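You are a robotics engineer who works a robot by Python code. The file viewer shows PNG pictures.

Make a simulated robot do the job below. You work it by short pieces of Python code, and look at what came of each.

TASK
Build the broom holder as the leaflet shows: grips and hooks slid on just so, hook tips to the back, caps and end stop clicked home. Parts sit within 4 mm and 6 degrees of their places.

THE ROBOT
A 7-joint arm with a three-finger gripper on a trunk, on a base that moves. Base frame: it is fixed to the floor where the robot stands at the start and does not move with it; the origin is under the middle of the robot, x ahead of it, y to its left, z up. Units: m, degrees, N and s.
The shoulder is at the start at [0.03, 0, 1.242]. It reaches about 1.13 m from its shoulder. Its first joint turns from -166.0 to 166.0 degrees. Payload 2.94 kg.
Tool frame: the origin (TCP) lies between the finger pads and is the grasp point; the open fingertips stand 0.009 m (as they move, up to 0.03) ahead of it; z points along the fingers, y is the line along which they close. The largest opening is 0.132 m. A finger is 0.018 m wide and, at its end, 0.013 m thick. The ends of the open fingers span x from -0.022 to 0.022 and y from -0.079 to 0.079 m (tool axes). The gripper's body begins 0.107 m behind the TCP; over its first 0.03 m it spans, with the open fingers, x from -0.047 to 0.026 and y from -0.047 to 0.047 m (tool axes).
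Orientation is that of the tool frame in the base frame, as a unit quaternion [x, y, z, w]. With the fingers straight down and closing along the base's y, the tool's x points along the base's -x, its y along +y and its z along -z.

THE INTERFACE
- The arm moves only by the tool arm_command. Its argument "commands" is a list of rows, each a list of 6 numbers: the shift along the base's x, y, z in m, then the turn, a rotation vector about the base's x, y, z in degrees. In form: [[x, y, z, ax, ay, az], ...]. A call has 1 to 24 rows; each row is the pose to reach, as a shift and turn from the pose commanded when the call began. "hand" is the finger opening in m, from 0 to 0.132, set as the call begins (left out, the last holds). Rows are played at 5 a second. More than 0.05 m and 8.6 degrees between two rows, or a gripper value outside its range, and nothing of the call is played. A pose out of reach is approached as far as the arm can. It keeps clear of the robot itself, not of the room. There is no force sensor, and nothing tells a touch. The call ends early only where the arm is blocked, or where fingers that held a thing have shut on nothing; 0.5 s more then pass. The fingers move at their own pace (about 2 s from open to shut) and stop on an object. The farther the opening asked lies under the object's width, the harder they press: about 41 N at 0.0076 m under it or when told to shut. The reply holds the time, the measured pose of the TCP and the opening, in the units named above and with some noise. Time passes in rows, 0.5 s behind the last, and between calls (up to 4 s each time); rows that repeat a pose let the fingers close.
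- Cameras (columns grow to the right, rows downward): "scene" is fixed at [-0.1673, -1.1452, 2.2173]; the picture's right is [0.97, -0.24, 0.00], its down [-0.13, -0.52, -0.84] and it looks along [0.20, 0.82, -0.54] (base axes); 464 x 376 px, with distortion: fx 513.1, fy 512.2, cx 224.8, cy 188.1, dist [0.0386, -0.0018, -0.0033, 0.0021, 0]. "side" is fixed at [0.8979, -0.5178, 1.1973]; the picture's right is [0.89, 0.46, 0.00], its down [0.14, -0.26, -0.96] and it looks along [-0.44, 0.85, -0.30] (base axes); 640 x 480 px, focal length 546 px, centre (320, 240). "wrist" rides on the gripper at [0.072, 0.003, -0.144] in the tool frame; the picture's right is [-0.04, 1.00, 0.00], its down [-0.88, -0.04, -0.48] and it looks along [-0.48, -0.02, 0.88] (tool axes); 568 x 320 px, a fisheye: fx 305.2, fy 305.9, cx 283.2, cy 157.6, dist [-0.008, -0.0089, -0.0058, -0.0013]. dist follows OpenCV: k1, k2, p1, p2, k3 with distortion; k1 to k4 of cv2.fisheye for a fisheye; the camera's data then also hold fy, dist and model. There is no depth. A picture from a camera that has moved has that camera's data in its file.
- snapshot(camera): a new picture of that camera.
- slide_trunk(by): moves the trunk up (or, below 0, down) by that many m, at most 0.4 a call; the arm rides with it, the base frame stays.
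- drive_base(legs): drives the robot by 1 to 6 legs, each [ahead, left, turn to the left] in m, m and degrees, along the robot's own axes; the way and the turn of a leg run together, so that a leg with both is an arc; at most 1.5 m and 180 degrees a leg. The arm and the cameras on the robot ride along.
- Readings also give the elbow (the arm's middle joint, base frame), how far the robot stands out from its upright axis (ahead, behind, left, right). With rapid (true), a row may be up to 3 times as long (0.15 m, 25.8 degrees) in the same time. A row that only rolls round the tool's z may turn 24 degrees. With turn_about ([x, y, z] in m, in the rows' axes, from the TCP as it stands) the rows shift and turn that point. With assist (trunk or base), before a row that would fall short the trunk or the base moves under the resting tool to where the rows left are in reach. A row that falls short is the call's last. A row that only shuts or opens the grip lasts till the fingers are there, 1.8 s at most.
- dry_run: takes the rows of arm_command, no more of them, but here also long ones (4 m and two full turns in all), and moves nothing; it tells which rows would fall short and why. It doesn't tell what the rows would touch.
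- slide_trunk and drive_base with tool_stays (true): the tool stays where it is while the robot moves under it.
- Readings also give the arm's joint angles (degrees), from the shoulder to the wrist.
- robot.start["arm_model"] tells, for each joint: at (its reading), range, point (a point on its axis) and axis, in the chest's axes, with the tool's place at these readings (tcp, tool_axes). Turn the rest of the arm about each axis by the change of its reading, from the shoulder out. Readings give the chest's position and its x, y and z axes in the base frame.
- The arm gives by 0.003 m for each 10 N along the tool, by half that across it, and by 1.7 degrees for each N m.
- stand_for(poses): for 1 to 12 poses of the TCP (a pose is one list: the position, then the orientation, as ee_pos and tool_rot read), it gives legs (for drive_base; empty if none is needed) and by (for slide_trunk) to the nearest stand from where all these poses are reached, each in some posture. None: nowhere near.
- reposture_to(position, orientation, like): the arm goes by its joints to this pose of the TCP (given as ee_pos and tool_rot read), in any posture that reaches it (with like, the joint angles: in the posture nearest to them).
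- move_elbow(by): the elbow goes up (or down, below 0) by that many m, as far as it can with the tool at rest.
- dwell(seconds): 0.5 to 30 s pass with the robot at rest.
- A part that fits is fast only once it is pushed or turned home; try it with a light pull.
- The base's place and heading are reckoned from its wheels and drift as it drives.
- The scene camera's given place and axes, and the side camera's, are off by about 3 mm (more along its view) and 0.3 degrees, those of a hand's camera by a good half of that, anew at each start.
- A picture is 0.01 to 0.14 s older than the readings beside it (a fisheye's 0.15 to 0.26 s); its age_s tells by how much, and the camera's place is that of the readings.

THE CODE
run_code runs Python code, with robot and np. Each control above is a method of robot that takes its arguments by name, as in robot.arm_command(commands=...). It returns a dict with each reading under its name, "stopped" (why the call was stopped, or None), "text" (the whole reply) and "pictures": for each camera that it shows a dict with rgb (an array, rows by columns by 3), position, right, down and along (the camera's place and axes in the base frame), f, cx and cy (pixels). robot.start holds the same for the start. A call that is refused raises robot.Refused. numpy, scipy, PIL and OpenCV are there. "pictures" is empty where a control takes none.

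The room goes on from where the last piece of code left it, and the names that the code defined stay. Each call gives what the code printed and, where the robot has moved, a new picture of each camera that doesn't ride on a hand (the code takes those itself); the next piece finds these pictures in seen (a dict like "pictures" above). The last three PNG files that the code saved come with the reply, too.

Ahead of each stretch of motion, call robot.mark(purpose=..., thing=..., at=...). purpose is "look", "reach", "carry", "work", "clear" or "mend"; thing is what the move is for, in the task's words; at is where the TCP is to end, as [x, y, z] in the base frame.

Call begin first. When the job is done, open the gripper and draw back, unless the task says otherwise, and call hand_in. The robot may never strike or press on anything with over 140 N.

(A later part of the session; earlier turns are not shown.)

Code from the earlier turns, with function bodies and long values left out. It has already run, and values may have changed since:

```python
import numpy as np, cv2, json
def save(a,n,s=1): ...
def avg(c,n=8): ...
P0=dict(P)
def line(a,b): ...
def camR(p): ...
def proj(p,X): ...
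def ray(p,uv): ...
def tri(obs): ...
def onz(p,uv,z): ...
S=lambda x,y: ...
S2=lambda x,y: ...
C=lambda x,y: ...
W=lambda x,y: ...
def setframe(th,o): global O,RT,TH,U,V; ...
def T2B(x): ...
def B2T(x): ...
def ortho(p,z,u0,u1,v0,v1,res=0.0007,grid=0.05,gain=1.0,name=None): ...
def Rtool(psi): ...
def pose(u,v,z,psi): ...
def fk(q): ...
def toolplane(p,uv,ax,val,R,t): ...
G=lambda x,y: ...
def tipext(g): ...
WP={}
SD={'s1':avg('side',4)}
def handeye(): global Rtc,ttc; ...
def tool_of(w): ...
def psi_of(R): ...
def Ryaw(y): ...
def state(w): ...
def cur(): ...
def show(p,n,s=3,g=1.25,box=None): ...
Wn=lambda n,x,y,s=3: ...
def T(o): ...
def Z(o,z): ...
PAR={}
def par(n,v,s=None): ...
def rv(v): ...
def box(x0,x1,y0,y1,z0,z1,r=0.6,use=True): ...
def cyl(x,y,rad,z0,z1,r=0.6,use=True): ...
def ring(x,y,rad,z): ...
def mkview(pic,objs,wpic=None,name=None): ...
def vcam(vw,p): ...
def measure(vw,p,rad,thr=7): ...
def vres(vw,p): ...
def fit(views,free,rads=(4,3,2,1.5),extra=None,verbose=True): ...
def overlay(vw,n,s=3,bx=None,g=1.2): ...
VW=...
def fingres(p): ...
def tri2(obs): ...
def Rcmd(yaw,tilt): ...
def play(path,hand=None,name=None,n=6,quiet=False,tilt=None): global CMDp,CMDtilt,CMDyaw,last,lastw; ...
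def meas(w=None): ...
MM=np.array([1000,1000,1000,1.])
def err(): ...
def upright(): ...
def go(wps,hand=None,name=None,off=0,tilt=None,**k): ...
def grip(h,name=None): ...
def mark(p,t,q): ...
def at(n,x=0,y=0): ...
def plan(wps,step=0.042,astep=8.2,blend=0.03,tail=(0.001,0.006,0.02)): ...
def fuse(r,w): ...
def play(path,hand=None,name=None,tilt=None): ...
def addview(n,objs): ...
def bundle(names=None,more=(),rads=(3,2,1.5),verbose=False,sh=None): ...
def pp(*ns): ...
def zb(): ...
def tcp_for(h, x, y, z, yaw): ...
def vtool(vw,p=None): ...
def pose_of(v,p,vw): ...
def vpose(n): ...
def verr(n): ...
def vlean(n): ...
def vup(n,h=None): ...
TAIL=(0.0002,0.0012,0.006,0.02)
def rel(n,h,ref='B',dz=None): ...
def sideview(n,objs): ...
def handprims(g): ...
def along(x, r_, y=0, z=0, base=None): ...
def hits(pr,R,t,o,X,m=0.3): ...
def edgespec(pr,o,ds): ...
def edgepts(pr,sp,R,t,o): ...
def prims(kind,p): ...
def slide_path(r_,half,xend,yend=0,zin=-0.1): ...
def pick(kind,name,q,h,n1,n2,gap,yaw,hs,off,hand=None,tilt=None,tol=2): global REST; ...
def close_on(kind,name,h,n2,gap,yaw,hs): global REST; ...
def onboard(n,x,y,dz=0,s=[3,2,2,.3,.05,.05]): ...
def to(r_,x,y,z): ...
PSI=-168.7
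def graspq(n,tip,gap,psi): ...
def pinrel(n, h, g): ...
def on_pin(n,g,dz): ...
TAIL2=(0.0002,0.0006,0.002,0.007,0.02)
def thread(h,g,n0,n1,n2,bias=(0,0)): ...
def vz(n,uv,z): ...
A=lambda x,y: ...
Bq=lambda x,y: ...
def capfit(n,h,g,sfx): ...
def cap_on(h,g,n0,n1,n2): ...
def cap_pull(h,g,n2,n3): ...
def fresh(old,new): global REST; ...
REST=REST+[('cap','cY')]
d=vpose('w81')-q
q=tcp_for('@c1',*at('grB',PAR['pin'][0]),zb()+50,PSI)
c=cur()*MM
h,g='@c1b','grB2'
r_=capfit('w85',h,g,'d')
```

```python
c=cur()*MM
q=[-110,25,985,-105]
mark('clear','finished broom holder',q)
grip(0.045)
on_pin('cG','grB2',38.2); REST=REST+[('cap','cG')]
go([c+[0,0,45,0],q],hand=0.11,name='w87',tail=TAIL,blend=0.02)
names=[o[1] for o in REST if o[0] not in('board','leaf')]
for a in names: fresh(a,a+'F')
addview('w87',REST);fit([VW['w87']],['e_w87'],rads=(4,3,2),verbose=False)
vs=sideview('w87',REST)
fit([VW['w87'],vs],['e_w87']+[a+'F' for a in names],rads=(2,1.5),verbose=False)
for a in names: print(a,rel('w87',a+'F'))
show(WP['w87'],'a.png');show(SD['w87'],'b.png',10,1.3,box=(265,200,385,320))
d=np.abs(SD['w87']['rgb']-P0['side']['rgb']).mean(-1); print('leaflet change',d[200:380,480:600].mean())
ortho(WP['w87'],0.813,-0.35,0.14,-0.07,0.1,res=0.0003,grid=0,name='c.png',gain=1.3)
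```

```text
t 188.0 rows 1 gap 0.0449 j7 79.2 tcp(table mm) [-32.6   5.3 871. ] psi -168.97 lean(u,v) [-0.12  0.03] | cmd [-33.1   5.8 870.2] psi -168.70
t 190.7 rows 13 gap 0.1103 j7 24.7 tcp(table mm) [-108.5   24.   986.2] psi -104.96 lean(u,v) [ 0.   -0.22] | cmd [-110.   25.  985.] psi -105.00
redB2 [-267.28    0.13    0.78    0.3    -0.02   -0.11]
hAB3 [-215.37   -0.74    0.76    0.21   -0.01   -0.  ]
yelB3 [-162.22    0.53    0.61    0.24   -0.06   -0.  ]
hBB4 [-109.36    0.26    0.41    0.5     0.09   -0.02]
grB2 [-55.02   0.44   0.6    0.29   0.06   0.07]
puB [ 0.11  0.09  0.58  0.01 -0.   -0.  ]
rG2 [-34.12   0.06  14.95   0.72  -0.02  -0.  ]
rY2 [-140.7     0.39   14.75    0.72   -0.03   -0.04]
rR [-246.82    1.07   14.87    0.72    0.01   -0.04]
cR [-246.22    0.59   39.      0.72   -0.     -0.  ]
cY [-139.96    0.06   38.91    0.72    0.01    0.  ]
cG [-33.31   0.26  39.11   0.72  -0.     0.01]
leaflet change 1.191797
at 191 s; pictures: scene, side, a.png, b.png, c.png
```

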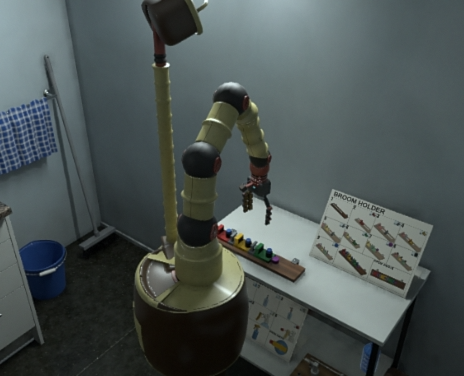

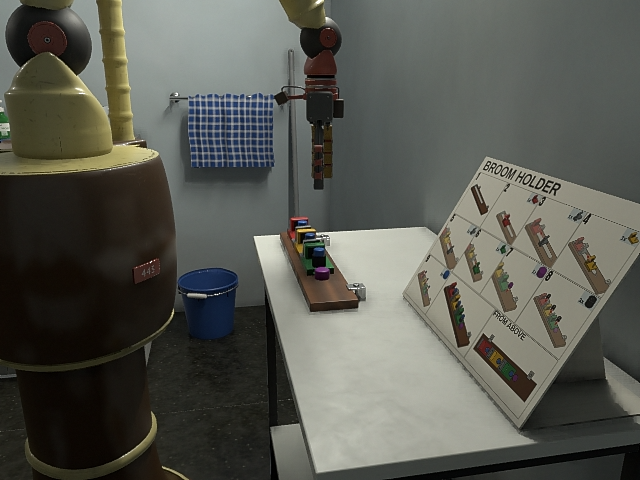

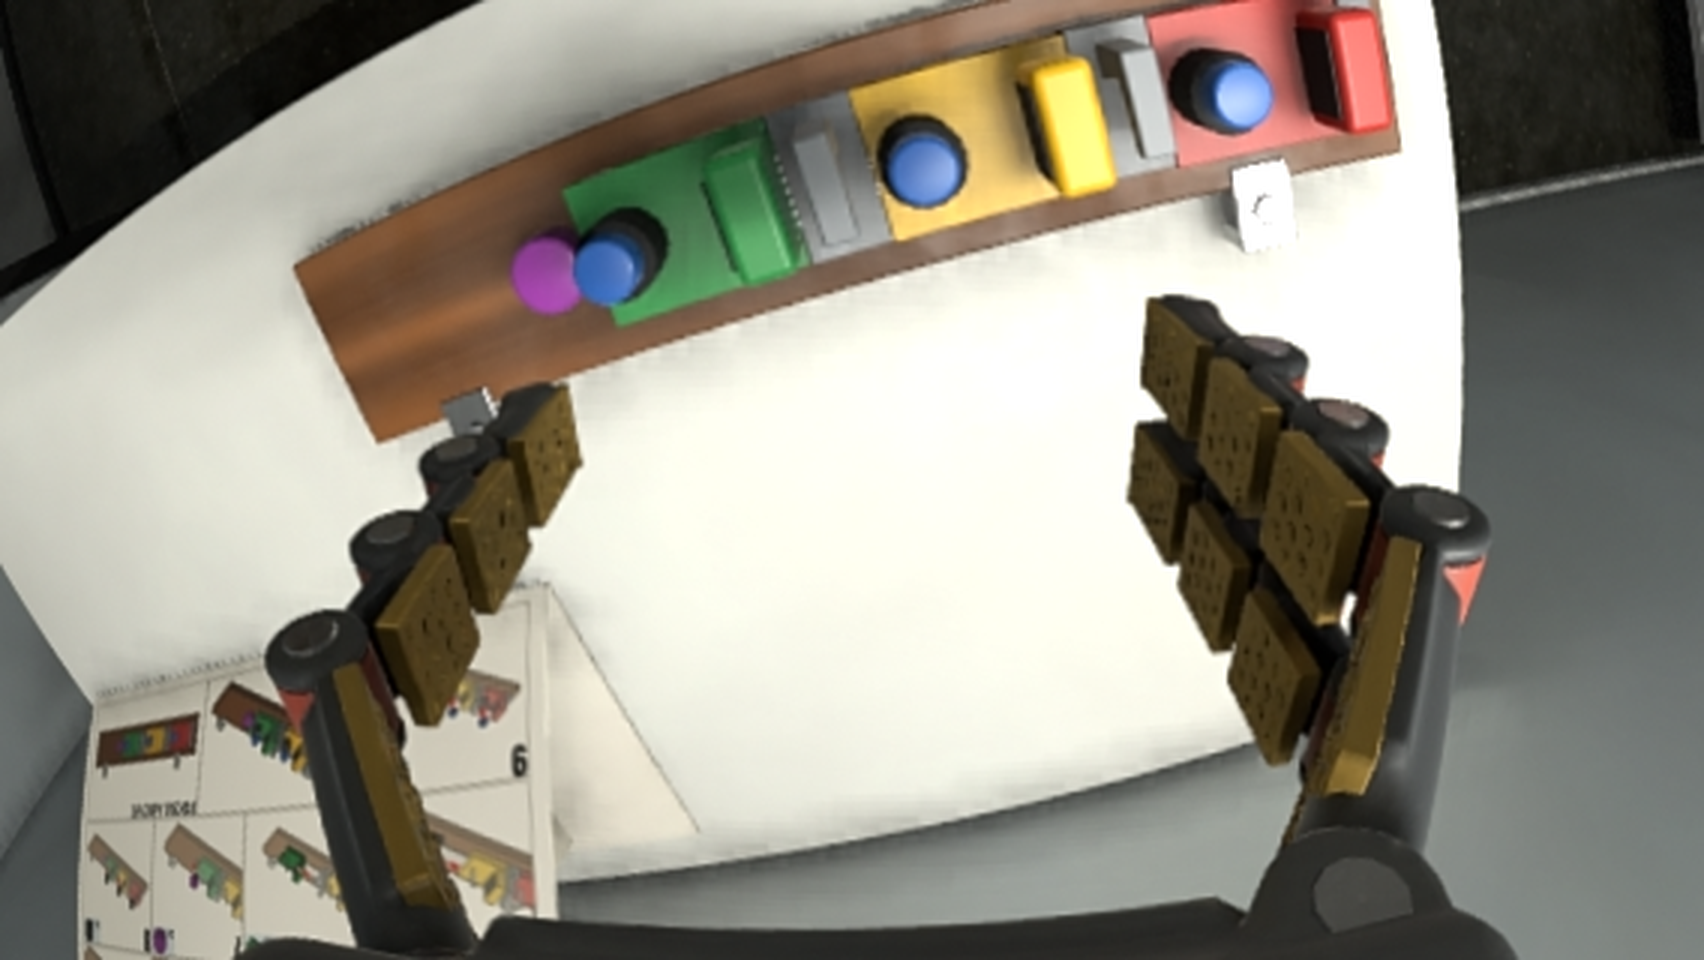

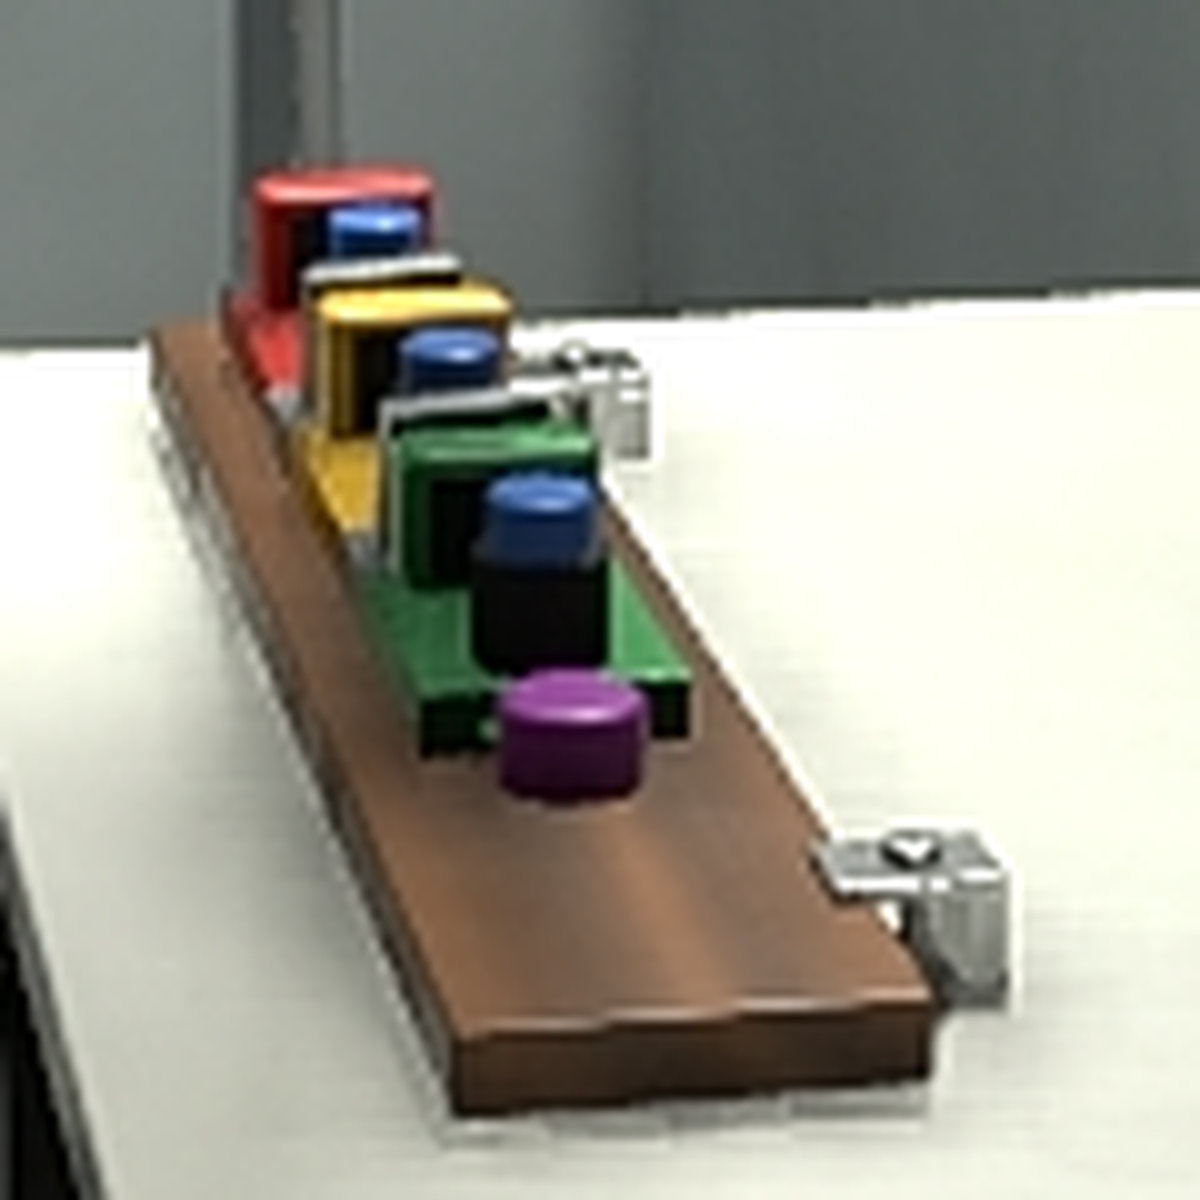

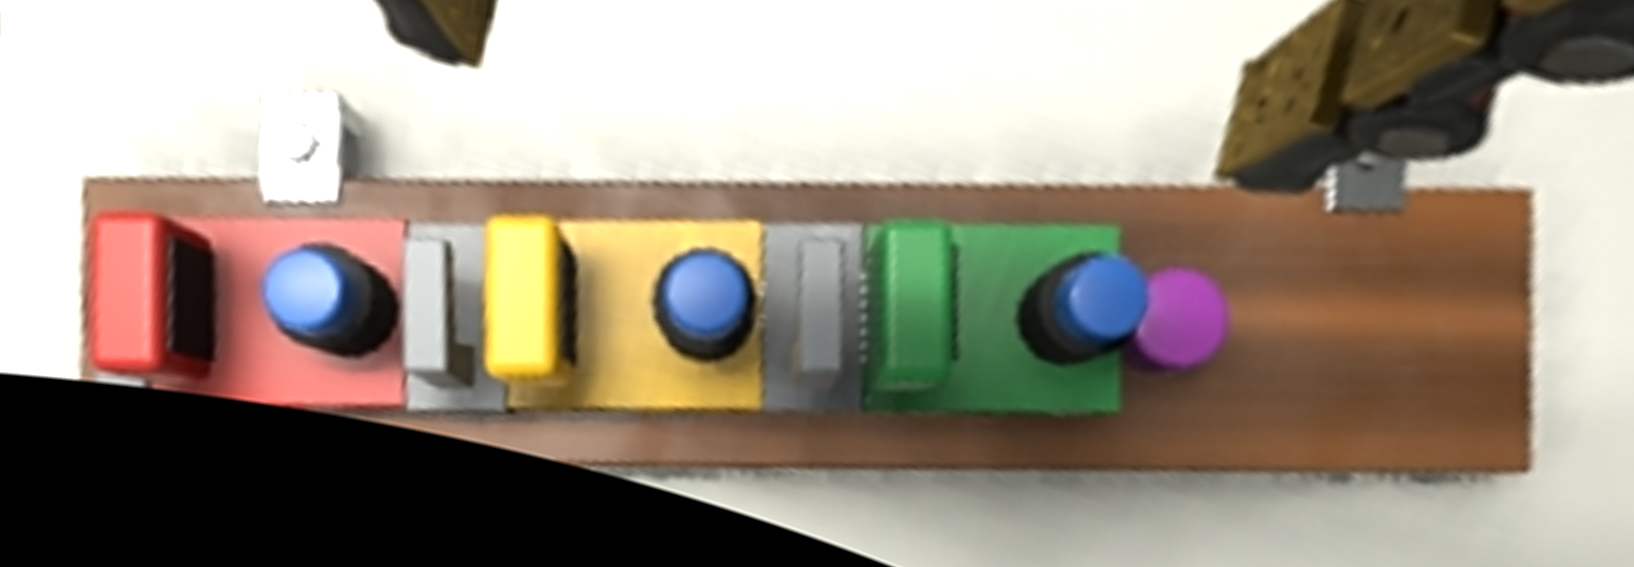

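Request:
hand_in()

```text
Handed in.
```

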